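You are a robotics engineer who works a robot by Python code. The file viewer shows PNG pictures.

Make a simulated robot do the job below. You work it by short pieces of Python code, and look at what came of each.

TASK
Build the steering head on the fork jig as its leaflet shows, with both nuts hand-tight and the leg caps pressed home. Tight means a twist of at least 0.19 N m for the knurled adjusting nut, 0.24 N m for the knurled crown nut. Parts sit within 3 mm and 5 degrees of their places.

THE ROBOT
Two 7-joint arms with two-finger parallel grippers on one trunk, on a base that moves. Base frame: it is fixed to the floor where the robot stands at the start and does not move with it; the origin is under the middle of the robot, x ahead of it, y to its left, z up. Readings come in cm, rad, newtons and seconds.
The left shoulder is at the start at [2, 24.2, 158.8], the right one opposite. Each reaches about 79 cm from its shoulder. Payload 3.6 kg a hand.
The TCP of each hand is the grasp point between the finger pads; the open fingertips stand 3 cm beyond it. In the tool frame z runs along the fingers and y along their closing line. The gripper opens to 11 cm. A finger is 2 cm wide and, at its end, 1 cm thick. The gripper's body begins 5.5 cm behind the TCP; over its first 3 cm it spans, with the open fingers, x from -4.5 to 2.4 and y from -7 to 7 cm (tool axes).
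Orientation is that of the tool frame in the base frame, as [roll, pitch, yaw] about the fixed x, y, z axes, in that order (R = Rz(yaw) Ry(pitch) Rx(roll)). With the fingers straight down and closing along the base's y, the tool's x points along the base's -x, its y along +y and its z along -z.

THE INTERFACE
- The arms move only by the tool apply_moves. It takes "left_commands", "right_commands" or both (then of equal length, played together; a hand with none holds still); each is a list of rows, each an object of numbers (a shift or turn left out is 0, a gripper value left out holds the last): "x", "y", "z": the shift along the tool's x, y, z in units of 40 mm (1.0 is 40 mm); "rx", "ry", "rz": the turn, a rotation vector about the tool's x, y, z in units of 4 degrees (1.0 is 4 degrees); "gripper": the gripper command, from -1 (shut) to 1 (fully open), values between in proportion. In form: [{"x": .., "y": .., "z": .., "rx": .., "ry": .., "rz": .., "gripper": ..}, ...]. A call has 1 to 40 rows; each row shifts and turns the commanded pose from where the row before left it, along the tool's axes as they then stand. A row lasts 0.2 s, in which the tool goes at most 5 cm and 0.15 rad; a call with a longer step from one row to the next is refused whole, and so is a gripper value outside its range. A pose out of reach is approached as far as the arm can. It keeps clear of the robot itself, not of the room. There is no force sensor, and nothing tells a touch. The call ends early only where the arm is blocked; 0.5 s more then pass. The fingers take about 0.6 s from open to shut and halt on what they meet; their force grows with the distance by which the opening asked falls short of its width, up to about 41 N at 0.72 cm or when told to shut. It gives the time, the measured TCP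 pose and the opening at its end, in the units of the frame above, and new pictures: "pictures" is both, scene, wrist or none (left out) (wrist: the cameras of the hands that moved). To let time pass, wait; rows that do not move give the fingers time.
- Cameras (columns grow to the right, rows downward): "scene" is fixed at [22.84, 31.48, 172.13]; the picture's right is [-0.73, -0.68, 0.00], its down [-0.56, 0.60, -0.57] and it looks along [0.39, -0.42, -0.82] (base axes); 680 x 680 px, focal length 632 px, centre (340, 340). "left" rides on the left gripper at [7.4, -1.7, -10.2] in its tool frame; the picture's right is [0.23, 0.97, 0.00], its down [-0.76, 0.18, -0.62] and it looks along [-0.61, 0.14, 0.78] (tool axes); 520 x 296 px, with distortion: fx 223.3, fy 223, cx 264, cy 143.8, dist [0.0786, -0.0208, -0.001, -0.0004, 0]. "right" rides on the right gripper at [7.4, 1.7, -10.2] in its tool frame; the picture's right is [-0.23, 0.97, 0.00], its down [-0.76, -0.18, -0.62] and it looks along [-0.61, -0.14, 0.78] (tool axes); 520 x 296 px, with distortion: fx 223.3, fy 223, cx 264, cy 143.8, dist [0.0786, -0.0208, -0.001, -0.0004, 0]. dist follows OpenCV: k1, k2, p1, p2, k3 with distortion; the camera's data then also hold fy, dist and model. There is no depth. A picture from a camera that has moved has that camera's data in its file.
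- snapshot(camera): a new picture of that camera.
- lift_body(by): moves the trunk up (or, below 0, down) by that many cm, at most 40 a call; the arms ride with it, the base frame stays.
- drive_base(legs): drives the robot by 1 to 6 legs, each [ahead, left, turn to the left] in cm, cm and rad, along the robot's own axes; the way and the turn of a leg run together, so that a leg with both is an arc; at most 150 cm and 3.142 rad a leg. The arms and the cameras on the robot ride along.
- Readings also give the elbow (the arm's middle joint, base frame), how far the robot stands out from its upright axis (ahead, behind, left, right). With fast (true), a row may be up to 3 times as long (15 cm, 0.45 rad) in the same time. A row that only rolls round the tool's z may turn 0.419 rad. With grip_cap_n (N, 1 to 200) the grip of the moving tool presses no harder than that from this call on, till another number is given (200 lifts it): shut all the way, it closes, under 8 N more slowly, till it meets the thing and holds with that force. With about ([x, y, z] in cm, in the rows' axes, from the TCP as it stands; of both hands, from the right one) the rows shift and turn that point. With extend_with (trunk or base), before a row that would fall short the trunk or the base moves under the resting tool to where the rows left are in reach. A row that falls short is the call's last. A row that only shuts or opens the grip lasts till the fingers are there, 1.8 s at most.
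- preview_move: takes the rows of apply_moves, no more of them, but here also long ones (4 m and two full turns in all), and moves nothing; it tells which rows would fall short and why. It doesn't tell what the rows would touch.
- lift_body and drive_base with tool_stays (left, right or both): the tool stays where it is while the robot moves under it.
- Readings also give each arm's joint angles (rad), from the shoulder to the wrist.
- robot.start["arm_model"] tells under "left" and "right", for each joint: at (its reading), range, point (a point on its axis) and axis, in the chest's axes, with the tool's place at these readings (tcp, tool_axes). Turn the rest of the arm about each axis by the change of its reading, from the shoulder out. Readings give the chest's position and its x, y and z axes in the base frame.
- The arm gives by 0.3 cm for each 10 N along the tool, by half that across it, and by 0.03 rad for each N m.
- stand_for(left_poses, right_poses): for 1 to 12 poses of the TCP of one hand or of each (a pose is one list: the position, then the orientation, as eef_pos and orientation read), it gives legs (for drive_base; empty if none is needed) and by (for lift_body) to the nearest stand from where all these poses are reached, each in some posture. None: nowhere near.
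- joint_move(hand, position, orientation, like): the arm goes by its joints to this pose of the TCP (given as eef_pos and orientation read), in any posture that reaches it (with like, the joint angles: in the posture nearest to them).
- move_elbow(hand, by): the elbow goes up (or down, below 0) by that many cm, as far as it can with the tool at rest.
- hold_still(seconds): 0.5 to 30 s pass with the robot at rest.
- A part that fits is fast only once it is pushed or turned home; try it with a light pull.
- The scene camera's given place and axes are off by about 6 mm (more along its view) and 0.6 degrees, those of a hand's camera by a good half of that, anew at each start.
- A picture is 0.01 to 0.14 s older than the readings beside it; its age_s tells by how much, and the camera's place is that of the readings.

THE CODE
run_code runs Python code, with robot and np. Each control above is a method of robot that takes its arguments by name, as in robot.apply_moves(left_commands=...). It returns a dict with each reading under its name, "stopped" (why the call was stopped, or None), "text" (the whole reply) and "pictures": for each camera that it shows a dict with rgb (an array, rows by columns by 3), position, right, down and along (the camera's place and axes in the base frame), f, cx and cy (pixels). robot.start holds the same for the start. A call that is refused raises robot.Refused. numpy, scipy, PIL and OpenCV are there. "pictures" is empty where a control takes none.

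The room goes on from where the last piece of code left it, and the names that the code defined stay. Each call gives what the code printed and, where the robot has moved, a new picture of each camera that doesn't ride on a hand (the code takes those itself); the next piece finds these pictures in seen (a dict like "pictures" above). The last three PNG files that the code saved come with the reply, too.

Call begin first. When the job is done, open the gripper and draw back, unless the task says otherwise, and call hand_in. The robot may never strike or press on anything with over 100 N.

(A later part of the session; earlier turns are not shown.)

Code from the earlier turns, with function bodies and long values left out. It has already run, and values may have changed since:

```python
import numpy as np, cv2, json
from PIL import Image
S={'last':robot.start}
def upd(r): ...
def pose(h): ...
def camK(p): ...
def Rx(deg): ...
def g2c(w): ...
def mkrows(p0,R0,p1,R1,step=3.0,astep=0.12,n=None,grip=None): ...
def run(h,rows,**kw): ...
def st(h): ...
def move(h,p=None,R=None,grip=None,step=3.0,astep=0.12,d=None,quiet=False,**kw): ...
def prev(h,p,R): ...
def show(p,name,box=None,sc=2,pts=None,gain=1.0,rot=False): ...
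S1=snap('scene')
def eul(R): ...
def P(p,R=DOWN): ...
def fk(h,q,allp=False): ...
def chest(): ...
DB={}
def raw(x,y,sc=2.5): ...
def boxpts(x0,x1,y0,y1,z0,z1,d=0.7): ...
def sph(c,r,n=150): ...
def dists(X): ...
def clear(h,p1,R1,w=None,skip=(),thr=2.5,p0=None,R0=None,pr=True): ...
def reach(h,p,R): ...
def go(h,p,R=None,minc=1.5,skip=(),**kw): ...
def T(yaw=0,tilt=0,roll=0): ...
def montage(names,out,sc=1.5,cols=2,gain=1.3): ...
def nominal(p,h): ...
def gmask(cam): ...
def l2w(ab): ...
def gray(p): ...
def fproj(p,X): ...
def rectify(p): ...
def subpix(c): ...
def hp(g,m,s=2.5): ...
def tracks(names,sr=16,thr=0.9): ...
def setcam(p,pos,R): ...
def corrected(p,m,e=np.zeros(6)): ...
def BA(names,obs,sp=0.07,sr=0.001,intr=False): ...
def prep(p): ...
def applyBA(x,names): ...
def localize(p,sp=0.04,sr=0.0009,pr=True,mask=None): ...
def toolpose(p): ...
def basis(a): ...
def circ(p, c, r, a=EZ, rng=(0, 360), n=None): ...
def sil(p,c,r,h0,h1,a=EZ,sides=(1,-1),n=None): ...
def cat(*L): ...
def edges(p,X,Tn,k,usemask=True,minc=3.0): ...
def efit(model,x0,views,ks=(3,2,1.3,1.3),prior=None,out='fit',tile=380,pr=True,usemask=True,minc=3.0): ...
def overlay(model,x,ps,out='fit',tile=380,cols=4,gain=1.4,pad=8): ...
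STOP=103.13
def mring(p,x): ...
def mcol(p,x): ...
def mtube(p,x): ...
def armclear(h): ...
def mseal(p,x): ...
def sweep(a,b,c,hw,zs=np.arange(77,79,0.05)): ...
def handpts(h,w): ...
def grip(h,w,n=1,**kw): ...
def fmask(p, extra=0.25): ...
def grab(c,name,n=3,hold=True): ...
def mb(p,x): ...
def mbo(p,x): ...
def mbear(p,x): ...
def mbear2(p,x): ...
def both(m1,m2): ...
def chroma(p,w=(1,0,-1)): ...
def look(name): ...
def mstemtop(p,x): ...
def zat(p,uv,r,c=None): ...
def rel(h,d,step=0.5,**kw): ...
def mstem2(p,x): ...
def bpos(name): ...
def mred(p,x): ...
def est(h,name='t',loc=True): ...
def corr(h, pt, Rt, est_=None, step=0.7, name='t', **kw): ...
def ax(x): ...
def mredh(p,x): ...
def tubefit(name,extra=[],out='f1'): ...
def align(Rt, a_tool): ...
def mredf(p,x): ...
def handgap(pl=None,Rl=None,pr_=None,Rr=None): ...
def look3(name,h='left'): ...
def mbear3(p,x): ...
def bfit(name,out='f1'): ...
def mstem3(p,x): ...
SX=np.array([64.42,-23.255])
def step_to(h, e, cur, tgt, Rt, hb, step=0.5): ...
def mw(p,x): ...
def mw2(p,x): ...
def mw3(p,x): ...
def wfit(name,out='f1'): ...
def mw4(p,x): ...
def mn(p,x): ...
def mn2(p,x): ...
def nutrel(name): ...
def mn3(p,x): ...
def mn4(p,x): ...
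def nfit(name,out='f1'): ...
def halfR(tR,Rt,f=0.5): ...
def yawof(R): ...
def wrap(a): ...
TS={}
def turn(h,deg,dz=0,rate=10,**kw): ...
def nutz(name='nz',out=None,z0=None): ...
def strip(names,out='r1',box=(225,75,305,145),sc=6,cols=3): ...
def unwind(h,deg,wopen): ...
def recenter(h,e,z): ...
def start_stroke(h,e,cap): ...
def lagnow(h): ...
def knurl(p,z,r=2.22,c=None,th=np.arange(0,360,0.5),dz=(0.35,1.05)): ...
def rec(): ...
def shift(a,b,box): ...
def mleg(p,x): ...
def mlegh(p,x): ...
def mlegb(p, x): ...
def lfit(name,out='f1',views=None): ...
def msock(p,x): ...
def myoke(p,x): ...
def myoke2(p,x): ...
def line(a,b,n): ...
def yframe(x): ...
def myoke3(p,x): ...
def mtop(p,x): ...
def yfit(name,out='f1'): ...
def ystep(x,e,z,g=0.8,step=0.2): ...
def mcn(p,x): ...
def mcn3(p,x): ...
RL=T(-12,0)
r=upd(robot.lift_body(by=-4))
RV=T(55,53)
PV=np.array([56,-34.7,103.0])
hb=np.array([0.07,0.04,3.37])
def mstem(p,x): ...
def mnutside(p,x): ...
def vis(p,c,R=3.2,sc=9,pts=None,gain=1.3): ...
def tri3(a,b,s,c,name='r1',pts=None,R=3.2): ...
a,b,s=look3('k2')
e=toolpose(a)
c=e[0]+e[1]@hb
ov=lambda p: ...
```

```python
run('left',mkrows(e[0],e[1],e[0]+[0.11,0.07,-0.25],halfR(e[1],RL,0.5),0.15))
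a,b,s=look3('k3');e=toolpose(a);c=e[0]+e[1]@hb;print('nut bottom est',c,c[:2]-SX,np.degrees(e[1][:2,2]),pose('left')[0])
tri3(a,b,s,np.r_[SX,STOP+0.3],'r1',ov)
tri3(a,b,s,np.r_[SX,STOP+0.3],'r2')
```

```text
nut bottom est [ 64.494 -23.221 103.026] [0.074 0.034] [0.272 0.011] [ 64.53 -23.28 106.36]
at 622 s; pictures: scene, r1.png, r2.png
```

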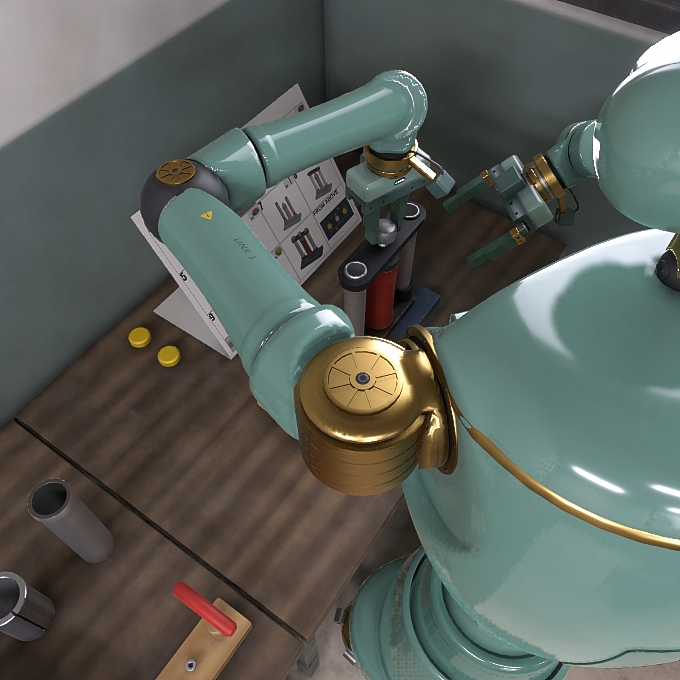

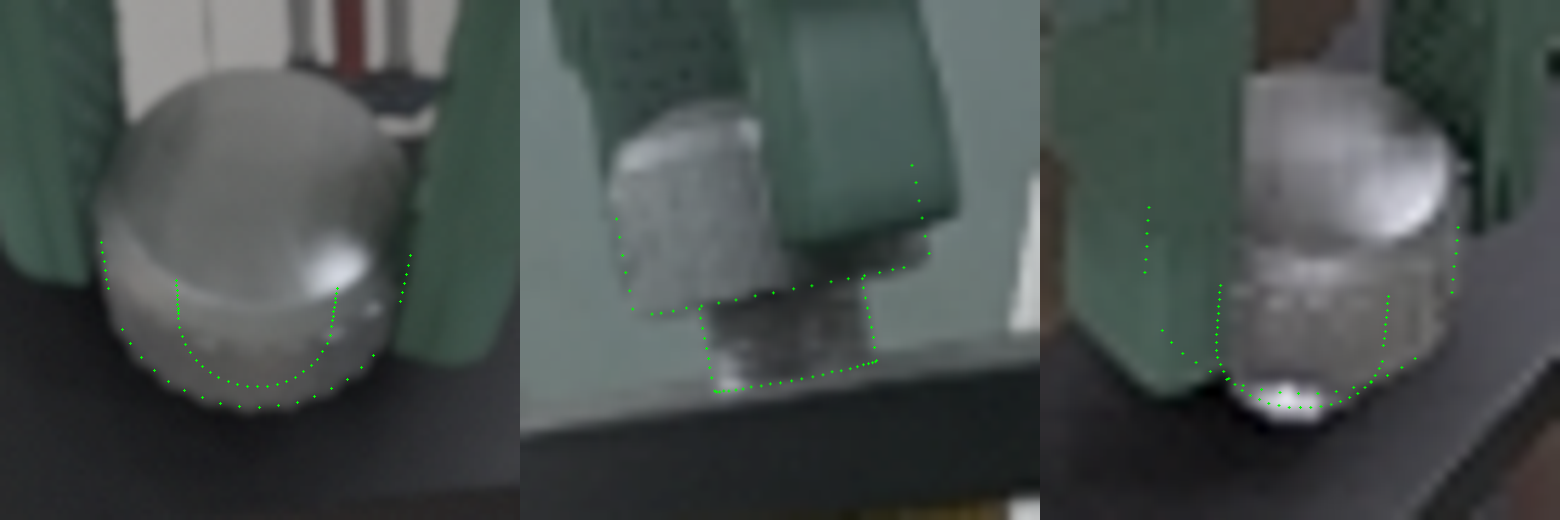

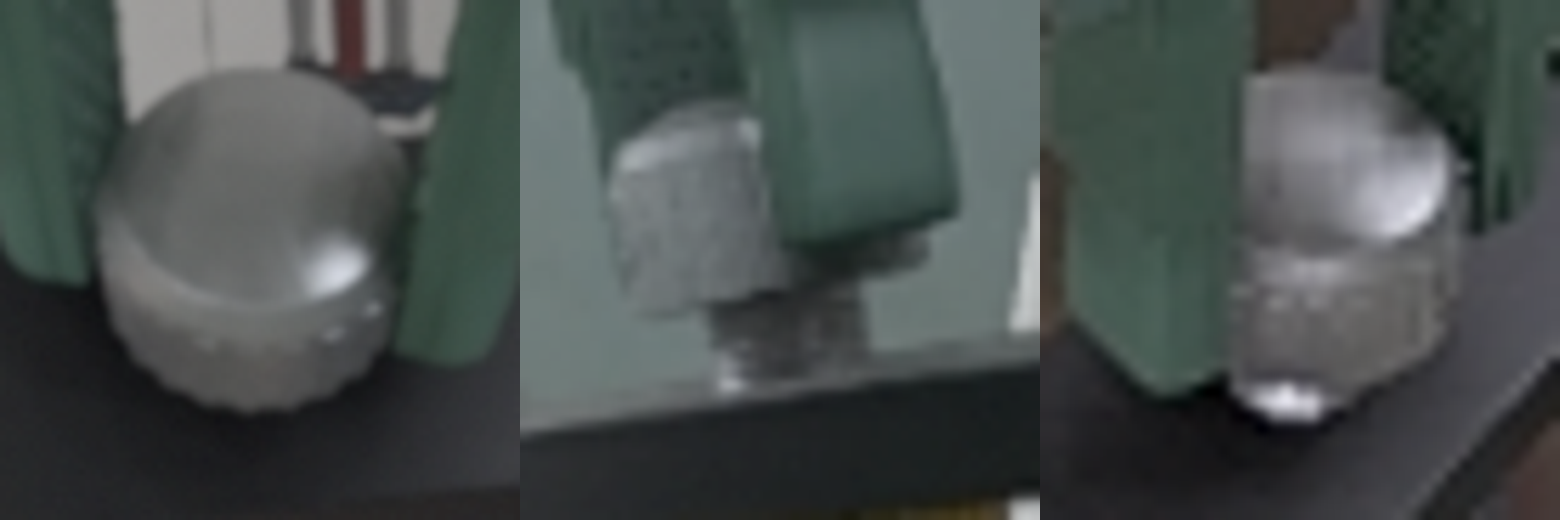

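```python
TS.update(yaw=yawof(e[1]),z=e[0][2],tot=0)
for i in range(2):
    run('left',[dict(z=0.125/4)]*2);TS['z']-=0.25
    a,b,s=look3('k4%d'%i);e=toolpose(a);c=e[0]+e[1]@hb;print('nut bottom est',c,c[:2]-SX,np.degrees(e[1][:2,2]),pose('left')[0],'zlag',e[0][2]-TS['z'])
    if e[0][2]-TS['z']>0.2: break
tri3(a,b,s,np.r_[SX,STOP+0.3],'r1',ov)
tri3(a,b,s,np.r_[SX,STOP+0.3],'r2')
```

```text
nut bottom est [ 64.426 -23.169 102.886] [0.006 0.086] [ 0.269 -0.104] [ 64.56 -23.2  106.19] zlag 0.11023760997153431
nut bottom est [ 64.449 -23.277 102.504] [ 0.029 -0.022] [-0.036  0.159] [ 64.53 -23.43 105.74] zlag -0.021671834223482733
at 625 s; pictures: scene, r1.png, r2.png
```

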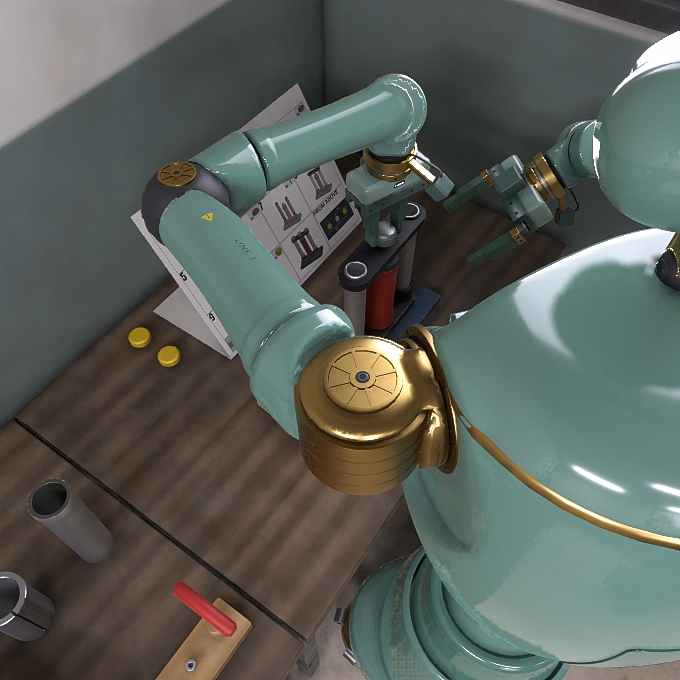

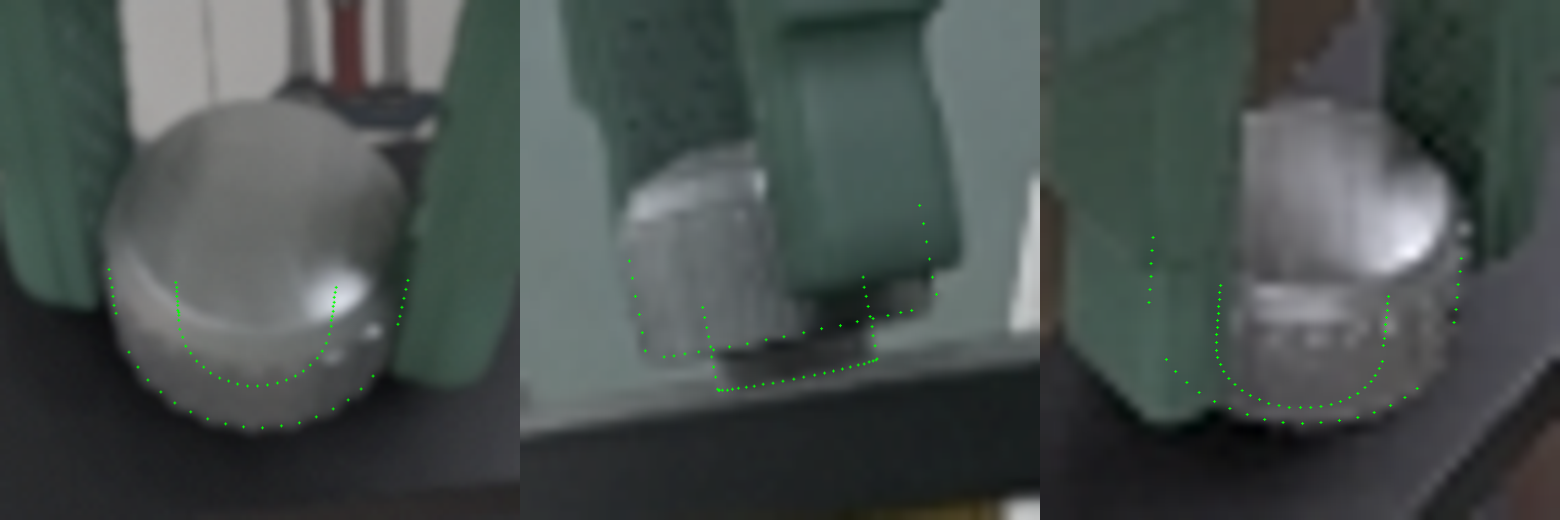

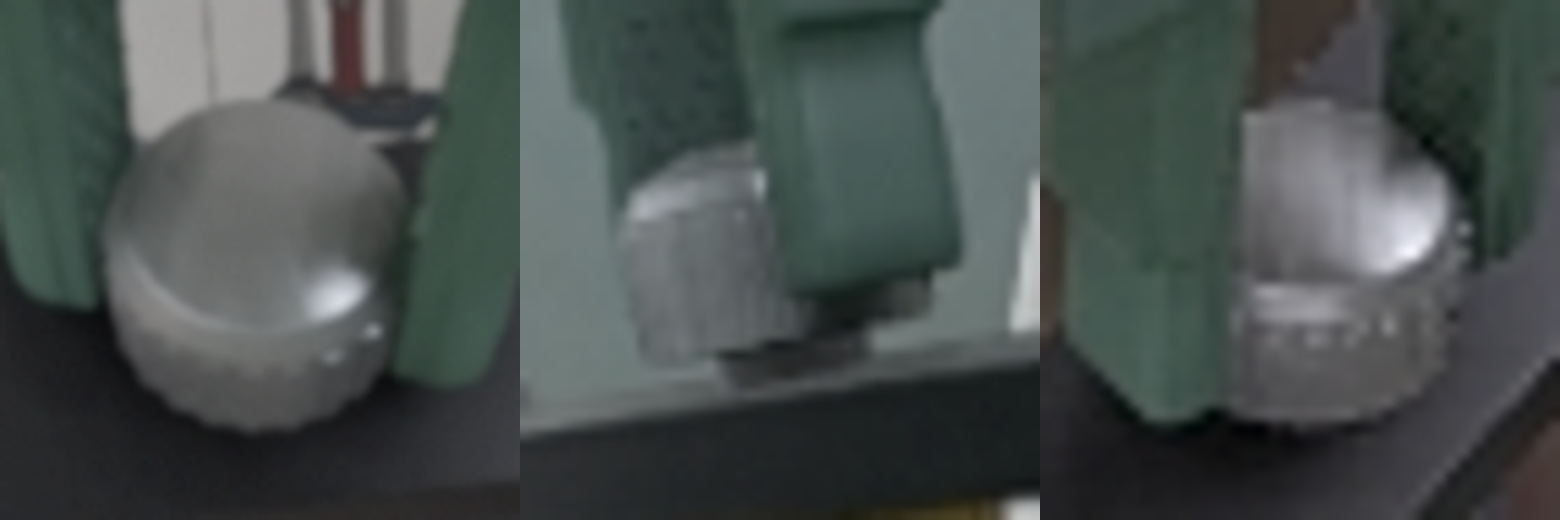

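```python
def cnz(b,z0,out=None):
    def m(p,x):
        c=np.r_[SX,x[0]];return cat(circ(p,c,1.8,rng=(-75,75),n=30))
    return efit(m,[z0],[b],out=out,ks=(2,1.3,1.3),pr=False,minc=4)[0]
run('left',[dict(z=0.1/4)]*3);TS['z']-=0.3
a,b,s=look3('k5');e=toolpose(a);c=e[0]+e[1]@hb;print('nut bottom est',c,c[:2]-SX,np.degrees(e[1][:2,2]),pose('left')[0],'zlag',e[0][2]-TS['z'])
print([round(cnz(DB[n],z),3) for n,z in [('k3r',103),('k40r',102.85),('k41r',102.5),('k5r',c[2])]])
tri3(a,b,s,np.r_[SX,STOP+0.3],'r2')
```

```text
nut bottom est [ 64.44  -23.313 102.491] [ 0.02  -0.058] [-0.034  0.145] [ 64.53 -23.43 105.74] zlag 0.2653113579899866
[np.float64(102.98), np.float64(102.832), np.float64(102.399), np.float64(102.405)]
at 626 s; pictures: scene, r2.png
```

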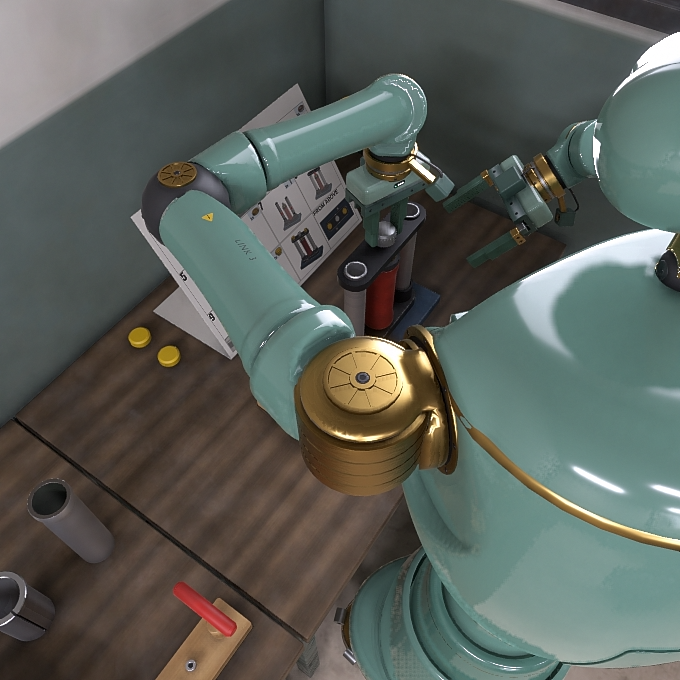

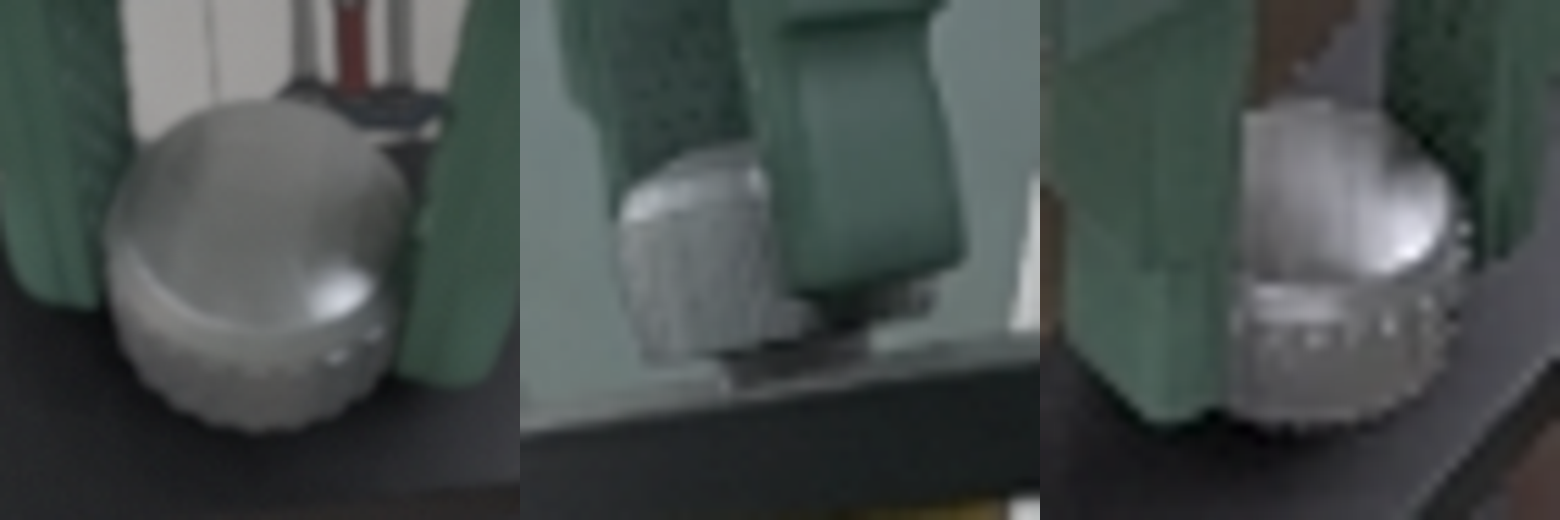

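```python
TS.update(yaw=yawof(e[1]),tot=0)
for i in range(3):
    turn('left',90,-0.0375)
    b=grab('right','k6%d'%i,hold=False);localize(b,pr=False);print('   nut bottom %.3f'%cnz(b,pose('left')[0][2]-3.4))
a,b,s=look3('k7')
tri3(a,b,s,np.r_[SX,STOP+0.3],'r2')
```

```text
tot 90 yaw -101.9 lag 0.25 deg | z 105.77 zlag 0.21 xy [ 0.01  -0.185] tilt [0.16 0.32] w 3.50 q7 0.805 f: [4.189, -2.967]
   nut bottom 102.428
tot 180 yaw 168.0 lag 0.13 deg | z 105.88 zlag 0.36 xy [-0.02   0.065] tilt [ 0.08 -0.17] w 3.50 q7 -0.639 f: [2.618, -4.538]
   nut bottom 102.368
tot 270 yaw 77.7 lag -0.11 deg | z 105.74 zlag 0.26 xy [ 0.08  -0.055] tilt [-0.05 -0.05] w 3.50 q7 -2.218 f: [1.047, -6.109]
   nut bottom 102.348
at 634 s; pictures: scene, r2.png
```

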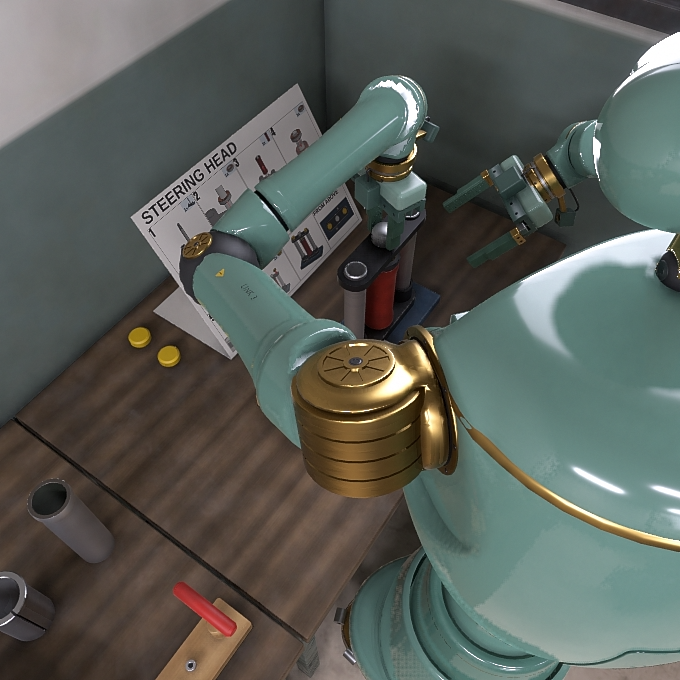

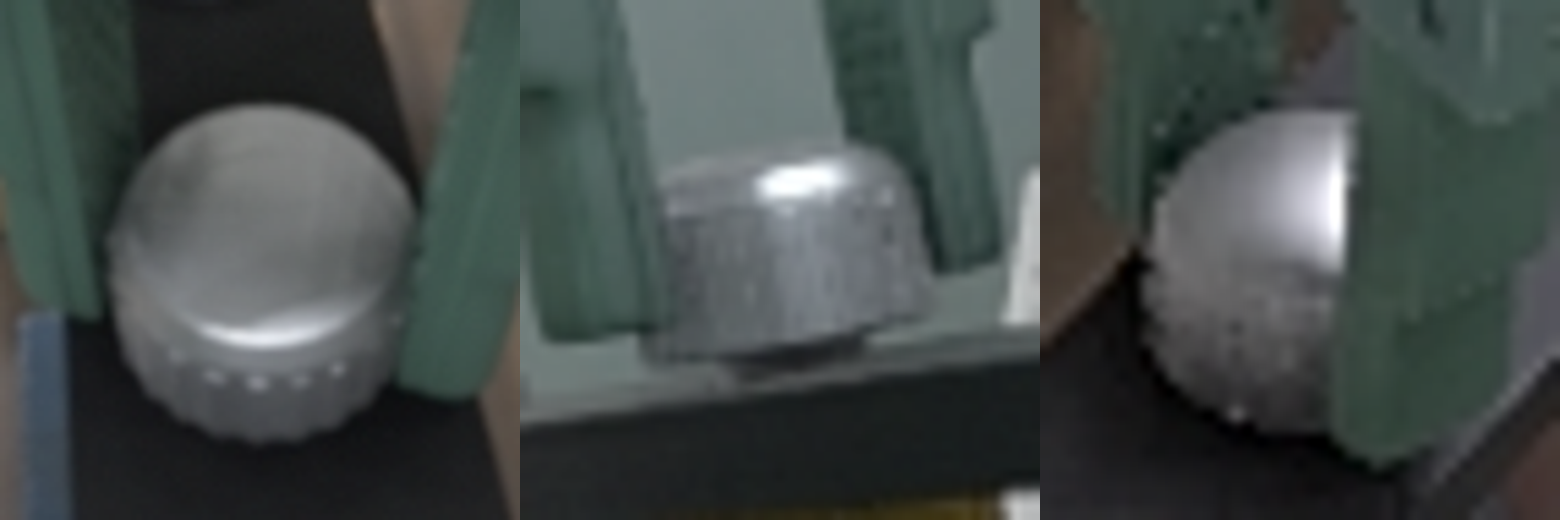

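```python
def nb(name='nb'):
    b=grab('right',name,hold=False);localize(b,pr=False);z=cnz(b,NZ[0]);NZ[0]=z;print('   nut bottom %.3f'%z);return z
NZ=[102.33]
e=unwind('left',270,5.6);nb('k8')
e=recenter('left',e,NZ[0]+3.4)
a,b,s=look3('k9')
tri3(a,b,s,np.r_[SX,STOP+0.3],'r2')
```

```text
left moved [0. 0. 0.] asked [0.  0.  0.2] now [ 64.5  -23.31 105.74] drot [ 0.   -0.    0.11] w 3.5
grip 5.62
est [ 64.614 -23.295 105.902] xy [ 0.194 -0.04 ] yaw -12.12431046200697 tilt [-0.231  0.264] q7 2.033
   nut bottom 102.390
recentred xy [0.024 0.001] z 105.77655844032707 tilt [ 0.176 -0.152]
at 641 s; pictures: scene, r2.png
```

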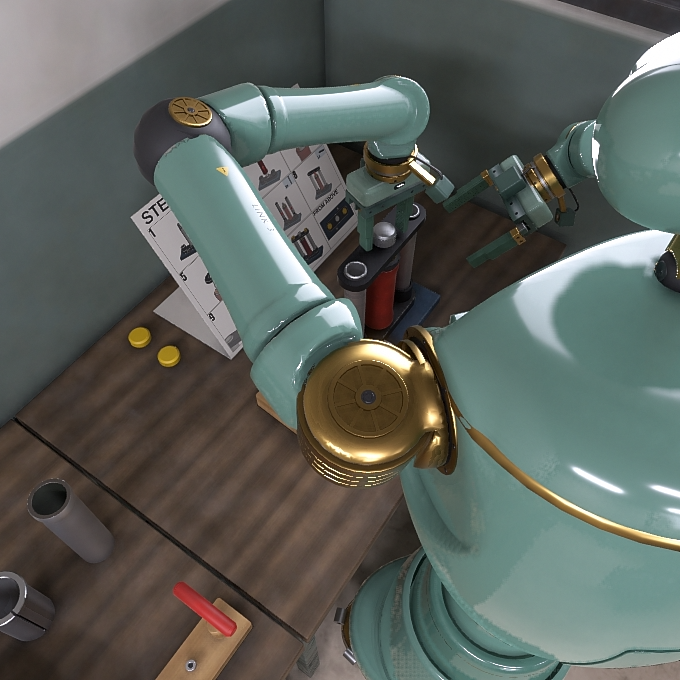

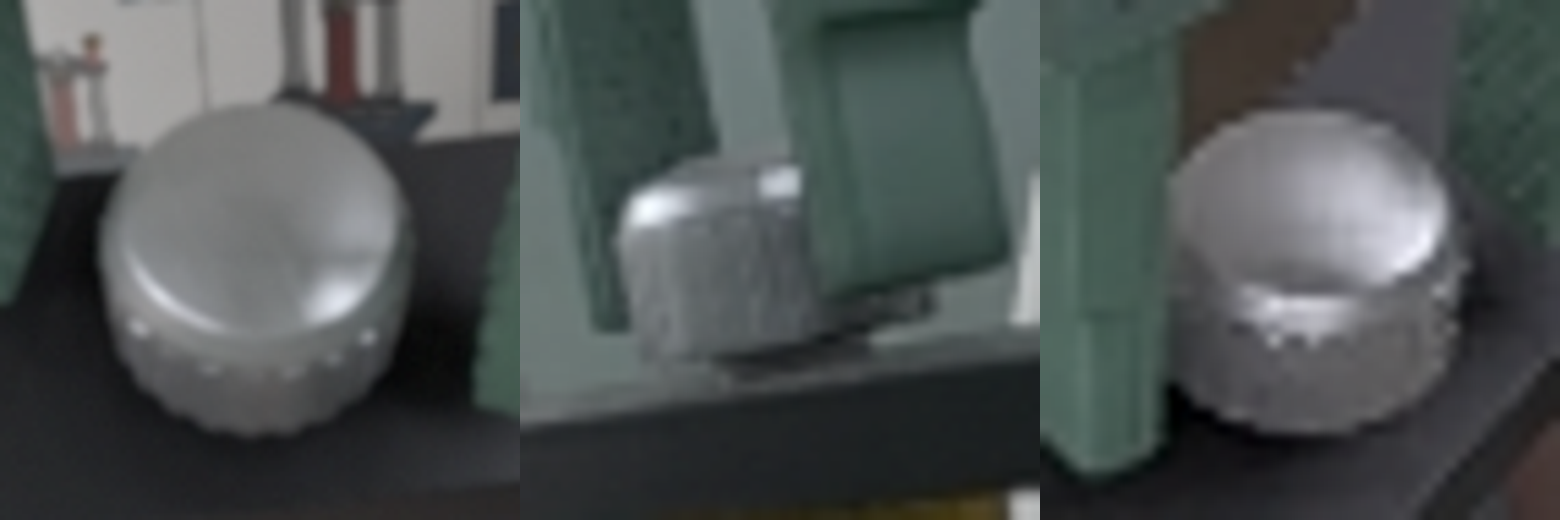

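```python
start_stroke('left',e,18)
run('left',[dict(z=0.1/4)]*2);TS['z']-=0.2
for i in range(3):
    turn('left',90,-0.0375);nb('ka%d'%i)
a,b,s=look3('kb')
tri3(a,b,s,np.r_[SX,STOP+0.3],'r2')
```

```text
grip 3.51
tot 360 yaw -101.6 lag 0.51 deg | z 105.86 zlag 0.32 xy [ 0.13  -0.025] tilt [ 0.08 -0.37] w 3.52 q7 0.611 f: [4.189, -2.967]
   nut bottom 102.354
tot 450 yaw 168.4 lag 0.50 deg | z 105.82 zlag 0.32 xy [ 0.15  -0.065] tilt [ 0.33 -0.1 ] w 3.52 q7 -0.836 f: [2.618, -4.538]
   nut bottom 102.272
tot 540 yaw 78.1 lag 0.20 deg | z 105.69 zlag 0.23 xy [ 0.06  -0.025] tilt [ 0.21 -0.28] w 3.50 q7 -2.246 f: [1.047, -6.109]
   nut bottom 102.262
at 651 s; pictures: scene, r2.png
```

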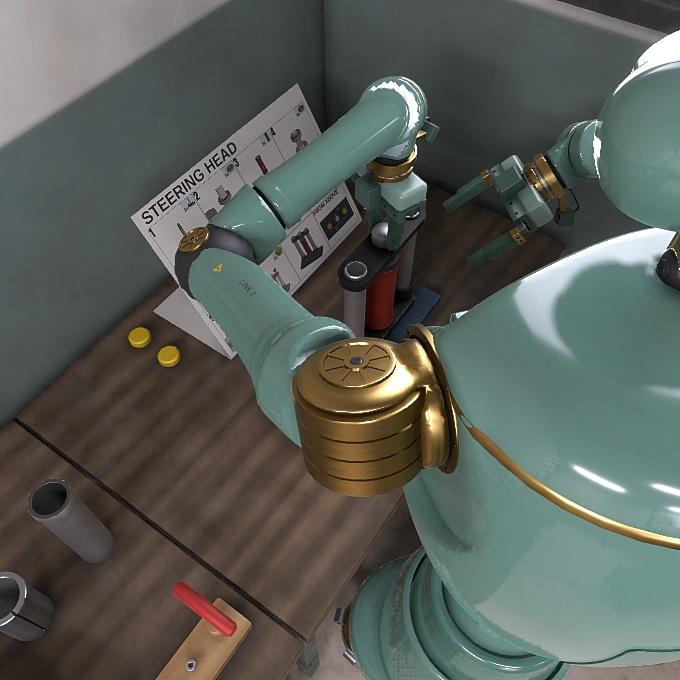

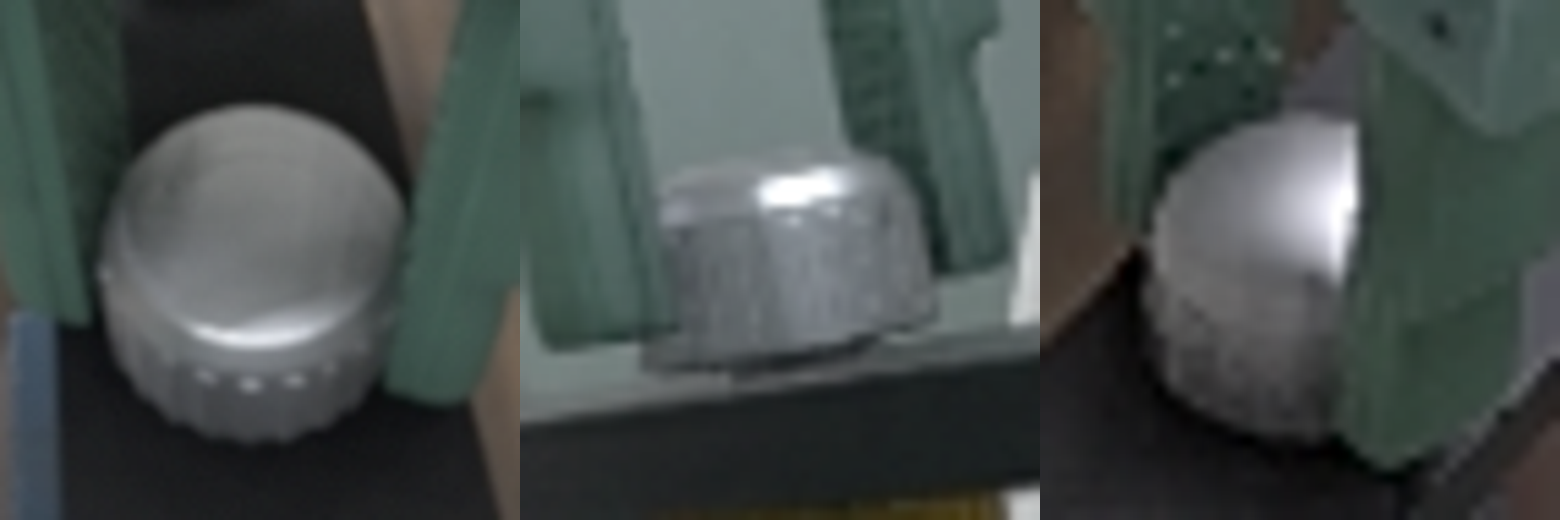

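```python
e=unwind('left',270,5.6);nb('kc')
e=recenter('left',e,NZ[0]+3.4)
start_stroke('left',e,18)
run('left',[dict(z=0.1/4)]*2);TS['z']-=0.2
for i in range(3):
    turn('left',90,-0.0375);nb('kd%d'%i)
a,b,s=look3('ke')
tri3(a,b,s,np.r_[SX,STOP+0.3],'r2')
```

```text
left moved [0. 0. 0.] asked [0.  0.  0.2] now [ 64.48 -23.28 105.69] drot [ 0.02  0.11 -0.  ] w 3.5
grip 5.66
est [ 64.297 -23.171 105.812] xy [-0.123  0.084] yaw -11.974819000533893 tilt [-0.041  0.098] q7 2.046
   nut bottom 102.316
recentred xy [ 0.039 -0.037] z 105.6874271682676 tilt [-0.03  0.13]
grip 3.52
tot 630 yaw -102.1 lag -0.08 deg | z 105.41 zlag -0.04 xy [-0.02  -0.035] tilt [-0.11 -0.09] w 3.52 q7 0.597 f: [4.189, -2.967]
   nut bottom 102.243
tot 720 yaw 167.8 lag -0.21 deg | z 105.50 zlag 0.09 xy [ 0.2   -0.145] tilt [0.06 0.02] w 3.52 q7 -0.846 f: [2.618, -4.538]
   nut bottom 102.118
tot 810 yaw 77.8 lag -0.16 deg | z 105.47 zlag 0.10 xy [ 0.19  -0.155] tilt [ 0.01 -0.06] w 3.52 q7 -2.267 f: [1.047, -6.109]
   nut bottom 102.192
at 668 s; pictures: scene, r2.png
```

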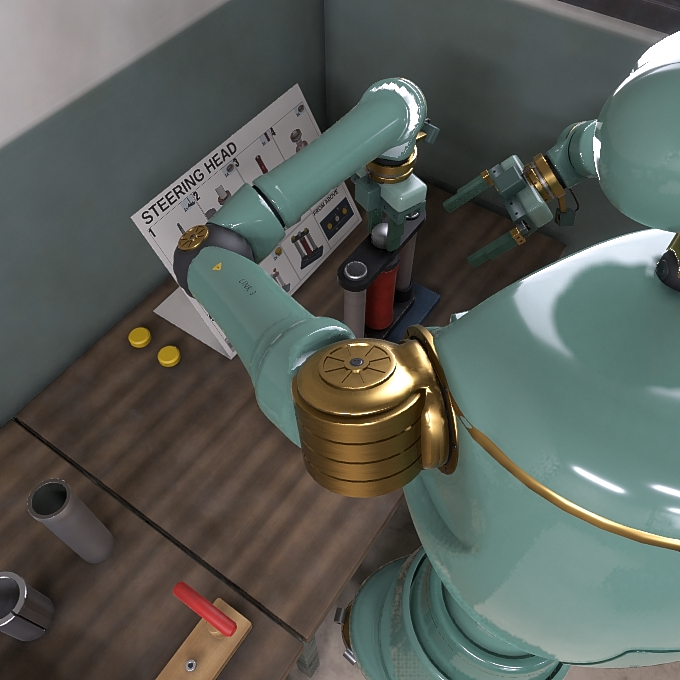

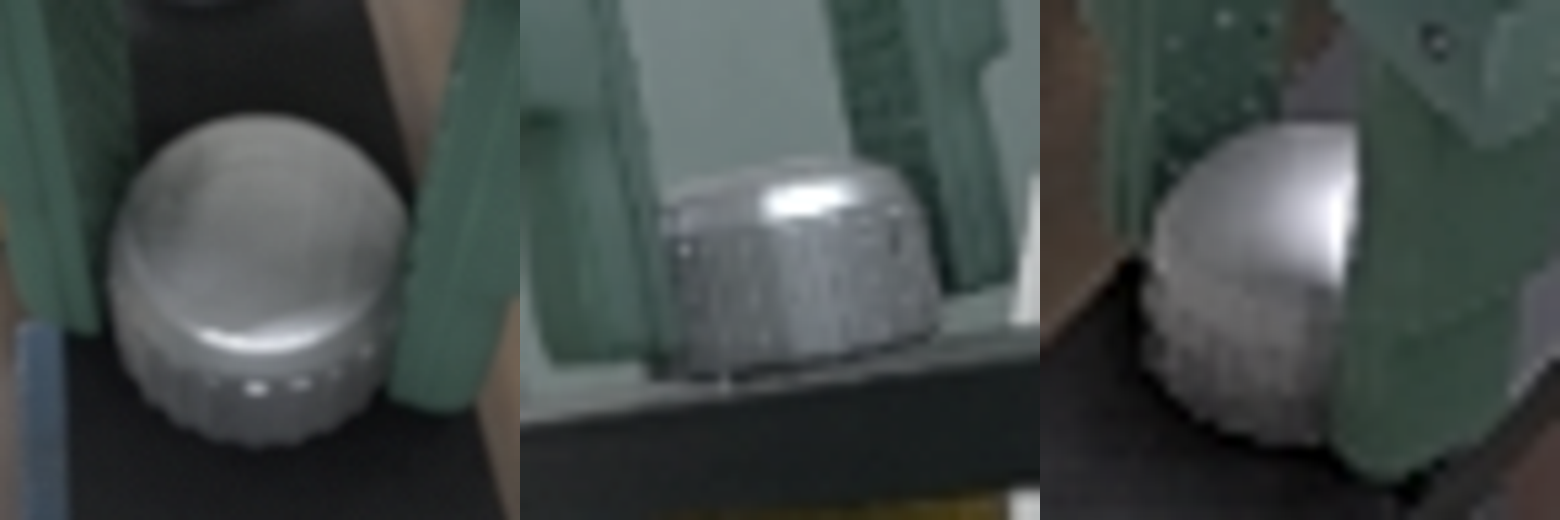

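```python
e=unwind('left',270,5.6);nb('kf')
e=recenter('left',e,102.15+3.38)
start_stroke('left',e,18)
run('left',[dict(z=0.1/4)]*2);TS['z']-=0.2
nm=[]
for i in range(6):
    turn('left',45,-0.019);nb('kg%d'%i);grab('left','kgl%d'%i,hold=False);nm.append('kgl%d'%i)
a,b,s=look3('kh')
tri3(a,b,s,np.r_[SX,STOP+0.3],'r2')
strip(nm,'r1',box=(220,70,300,155))
print(shift(S1 if not isinstance(S1,str) else DB[S1],s,(425,283,447,305)))
```

```text
left moved [-0.01  0.    0.  ] asked [0.  0.  0.2] now [ 64.6  -23.41 105.47] drot [-0.    0.    0.23] w 3.52
grip 5.62
est [ 64.343 -23.274 105.683] xy [-0.077 -0.019] yaw -11.744077631780264 tilt [ 0.301 -0.065] q7 2.042
   nut bottom 102.163
recentred xy [-0.009 -0.098] z 105.53125271890359 tilt [ 0.293 -0.009]
grip 3.5
tot 855 yaw -56.6 lag 0.13 deg | z 105.46 zlag 0.15 xy [ 0.04  -0.105] tilt [ 0.12 -0.12] w 3.53 q7 1.325 f: [4.887, -2.269]
   nut bottom 102.085
tot 900 yaw -101.8 lag -0.13 deg | z 105.40 zlag 0.11 xy [0.1   0.045] tilt [ 0.04 -0.24] w 3.53 q7 0.592 f: [4.189, -2.967]
   nut bottom 102.177
tot 945 yaw -146.7 lag 0.07 deg | z 105.38 zlag 0.11 xy [0.1   0.045] tilt [-0.19 -0.23] w 3.53 q7 -0.131 of: [3.316, -3.84]
   nut bottom 102.152
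tot 990 yaw 168.0 lag -0.31 deg | z 105.36 zlag 0.10 xy [0.1   0.045] tilt [-0.12 -0.01] w 3.53 q7 -0.859 f: [2.618, -4.538]
   nut bottom 102.032
tot 1035 yaw 123.4 lag 0.11 deg | z 105.34 zlag 0.10 xy [0.02  0.005] tilt [-0.11 -0.  ] w 3.53 q7 -1.569 f: [1.745, -5.411]
   nut bottom 102.020
tot 1080 yaw 78.6 lag 0.31 deg | z 105.32 zlag 0.10 xy [0.02  0.005] tilt [-0.07  0.13] w 3.53 q7 -2.265 f: [1.047, -6.109]
   nut bottom 102.084
(array([-0.  , -0.16]), 0.91)
at 688 s; pictures: scene, r2.png, r1.png
```

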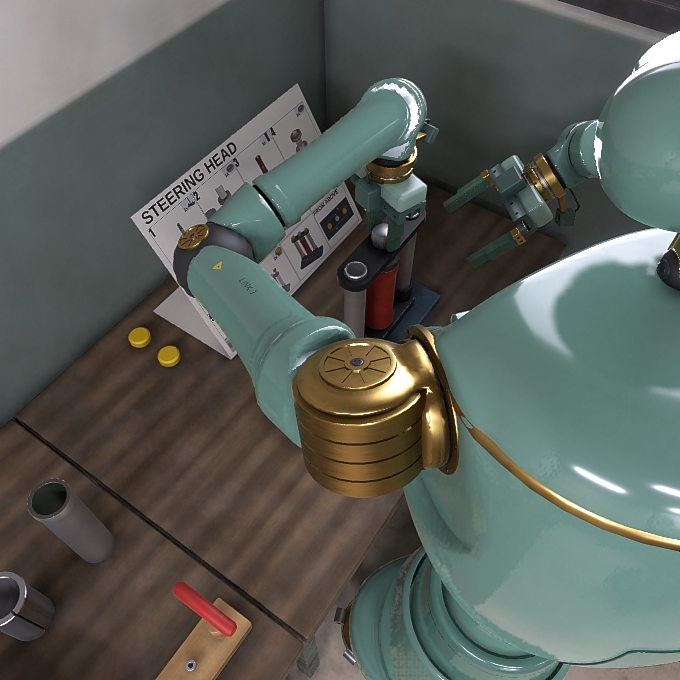

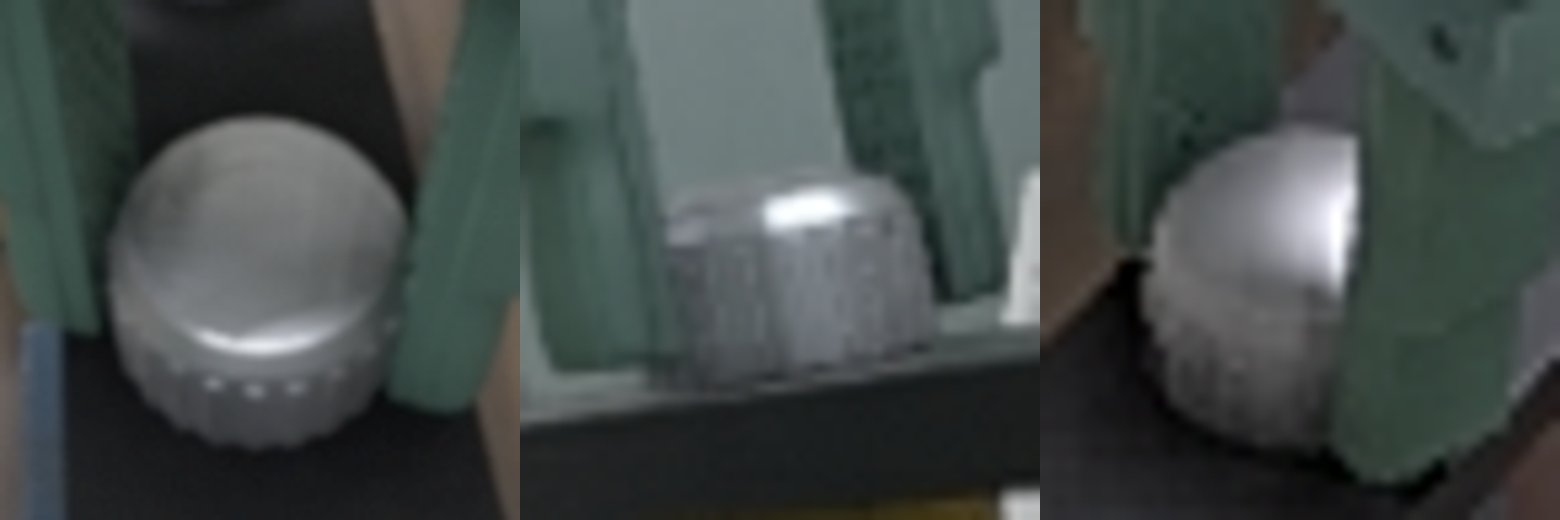

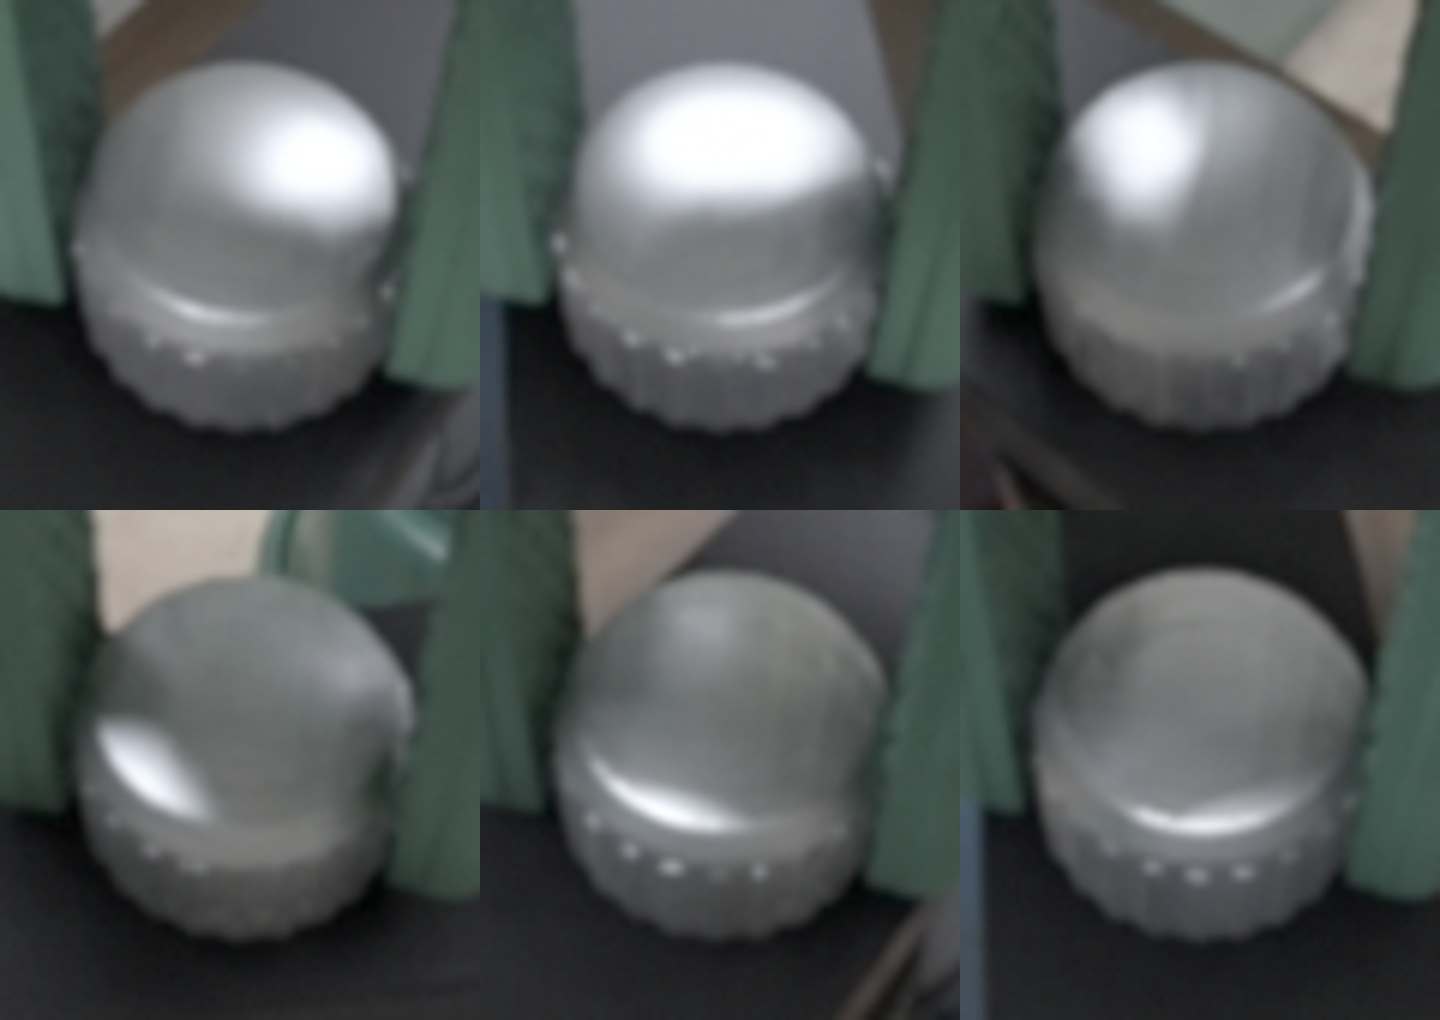

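```python
def ribphase(p,N=24,pr=False):
    # rib phase in the tool frame (deg, mod 360/N)
    tp,tR=toolpose(p)
    def m(p,x):
        c=tp+tR@np.array([x[0],x[1],x[2]]);return circ(p,c,1.81,rng=(-60,60),n=40)
    x=efit(m,[0.03,0.04,3.35],[p],ks=(3,2,2),out=None,pr=False,prior=[.1,.3,.15],minc=3)
    th=np.arange(-68,44,0.5);a=np.radians(th);s=0
    for dr in (-0.03,0,0.03):
        X=tp+(np.stack([x[0]+(1.81+dr)*np.cos(a),x[1]+(1.81+dr)*np.sin(a),x[2]+0*a],-1))@tR.T
        uv=fproj(p,X).astype(np.float32);s=s+cv2.remap(gray(p),uv[None,:,0],uv[None,:,1],cv2.INTER_CUBIC)[0]/3
    s=s-np.polyval(np.polyfit(th,s,5),th);w=np.hanning(len(th))
    if pr: print({n:round(abs((s*w*np.exp(-1j*n*a)).sum()/w.sum()),2) for n in range(16,34,2)})
    z=(s*w*np.exp(-1j*N*a)).sum()/w.sum()
    return round(float(np.degrees(-np.angle(z))/N%(360/N)),1),round(float(abs(z)),1)
for n in ['kgl%d'%i for i in range(6)]+['kel','kbl','k7l']: print(n,ribphase(DB[n],pr=n=='kgl1'))
e=unwind('left',270,5.6);nb('ki')
e=recenter('left',e,102.03+3.35)
start_stroke('left',e,18)
run('left',[dict(z=0.1/4)]*2);TS['z']-=0.2
p=grab('left','kj');print(ribphase(p))
for i in range(3):
    turn('left',22,-0.008,rate=6);p=grab('left','kjl%d'%i,hold=False);print('   ribs',ribphase(p))
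strip(['kj']+['kjl%d'%i for i in range(3)],'r1',box=(220,70,300,155),cols=2)
```

```text
kgl0 (4.0, 2.9)
{16: np.float64(0.55), 18: np.float64(0.32), 20: np.float64(0.82), 22: np.float64(2.33), 24: np.float64(2.96), 26: np.float64(2.08), 28: np.float64(0.58), 30: np.float64(0.32), 32: np.float64(0.38)}
kgl1 (3.6, 3.0)
kgl2 (3.2, 2.1)
kgl3 (3.9, 1.8)
kgl4 (4.2, 2.1)
kgl5 (3.9, 2.4)
kel (4.2, 2.3)
kbl (4.5, 2.7)
k7l (4.9, 2.7)
left moved [0. 0. 0.] asked [0.  0.  0.2] now [ 64.44 -23.25 105.32] drot [0. 0. 0.] w 3.53
grip 5.63
est [ 64.518 -23.26  105.527] xy [ 0.098 -0.005] yaw -11.913321053261432 tilt [-0.01  -0.028] q7 2.028
   nut bottom 101.956
recentred xy [-0.006  0.016] z 105.2434083248824 tilt [ 0.029 -0.095]
grip 3.53
(3.1, 2.2)
tot 1102 yaw -33.2 lag 0.73 deg | z 105.35 zlag 0.31 xy [-0.03  -0.055] tilt [ 0.13 -0.12] w 3.53 q7 1.695 f: [5.236, -1.745]
   ribs (3.0, 2.5)
tot 1124 yaw -55.3 lag 0.61 deg | z 105.18 zlag 0.15 xy [0.03  0.085] tilt [-0.06  0.03] w 3.56 q7 1.339 f: [4.887, -2.269]
   ribs (9.4, 3.2)
tot 1146 yaw -77.4 lag 0.50 deg | z 105.14 zlag 0.12 xy [0.07  0.015] tilt [-0.02 -0.06] w 3.56 q7 0.986 f: [4.538, -2.618]
   ribs (6.3, 3.5)
at 702 s; pictures: scene, r1.png
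```

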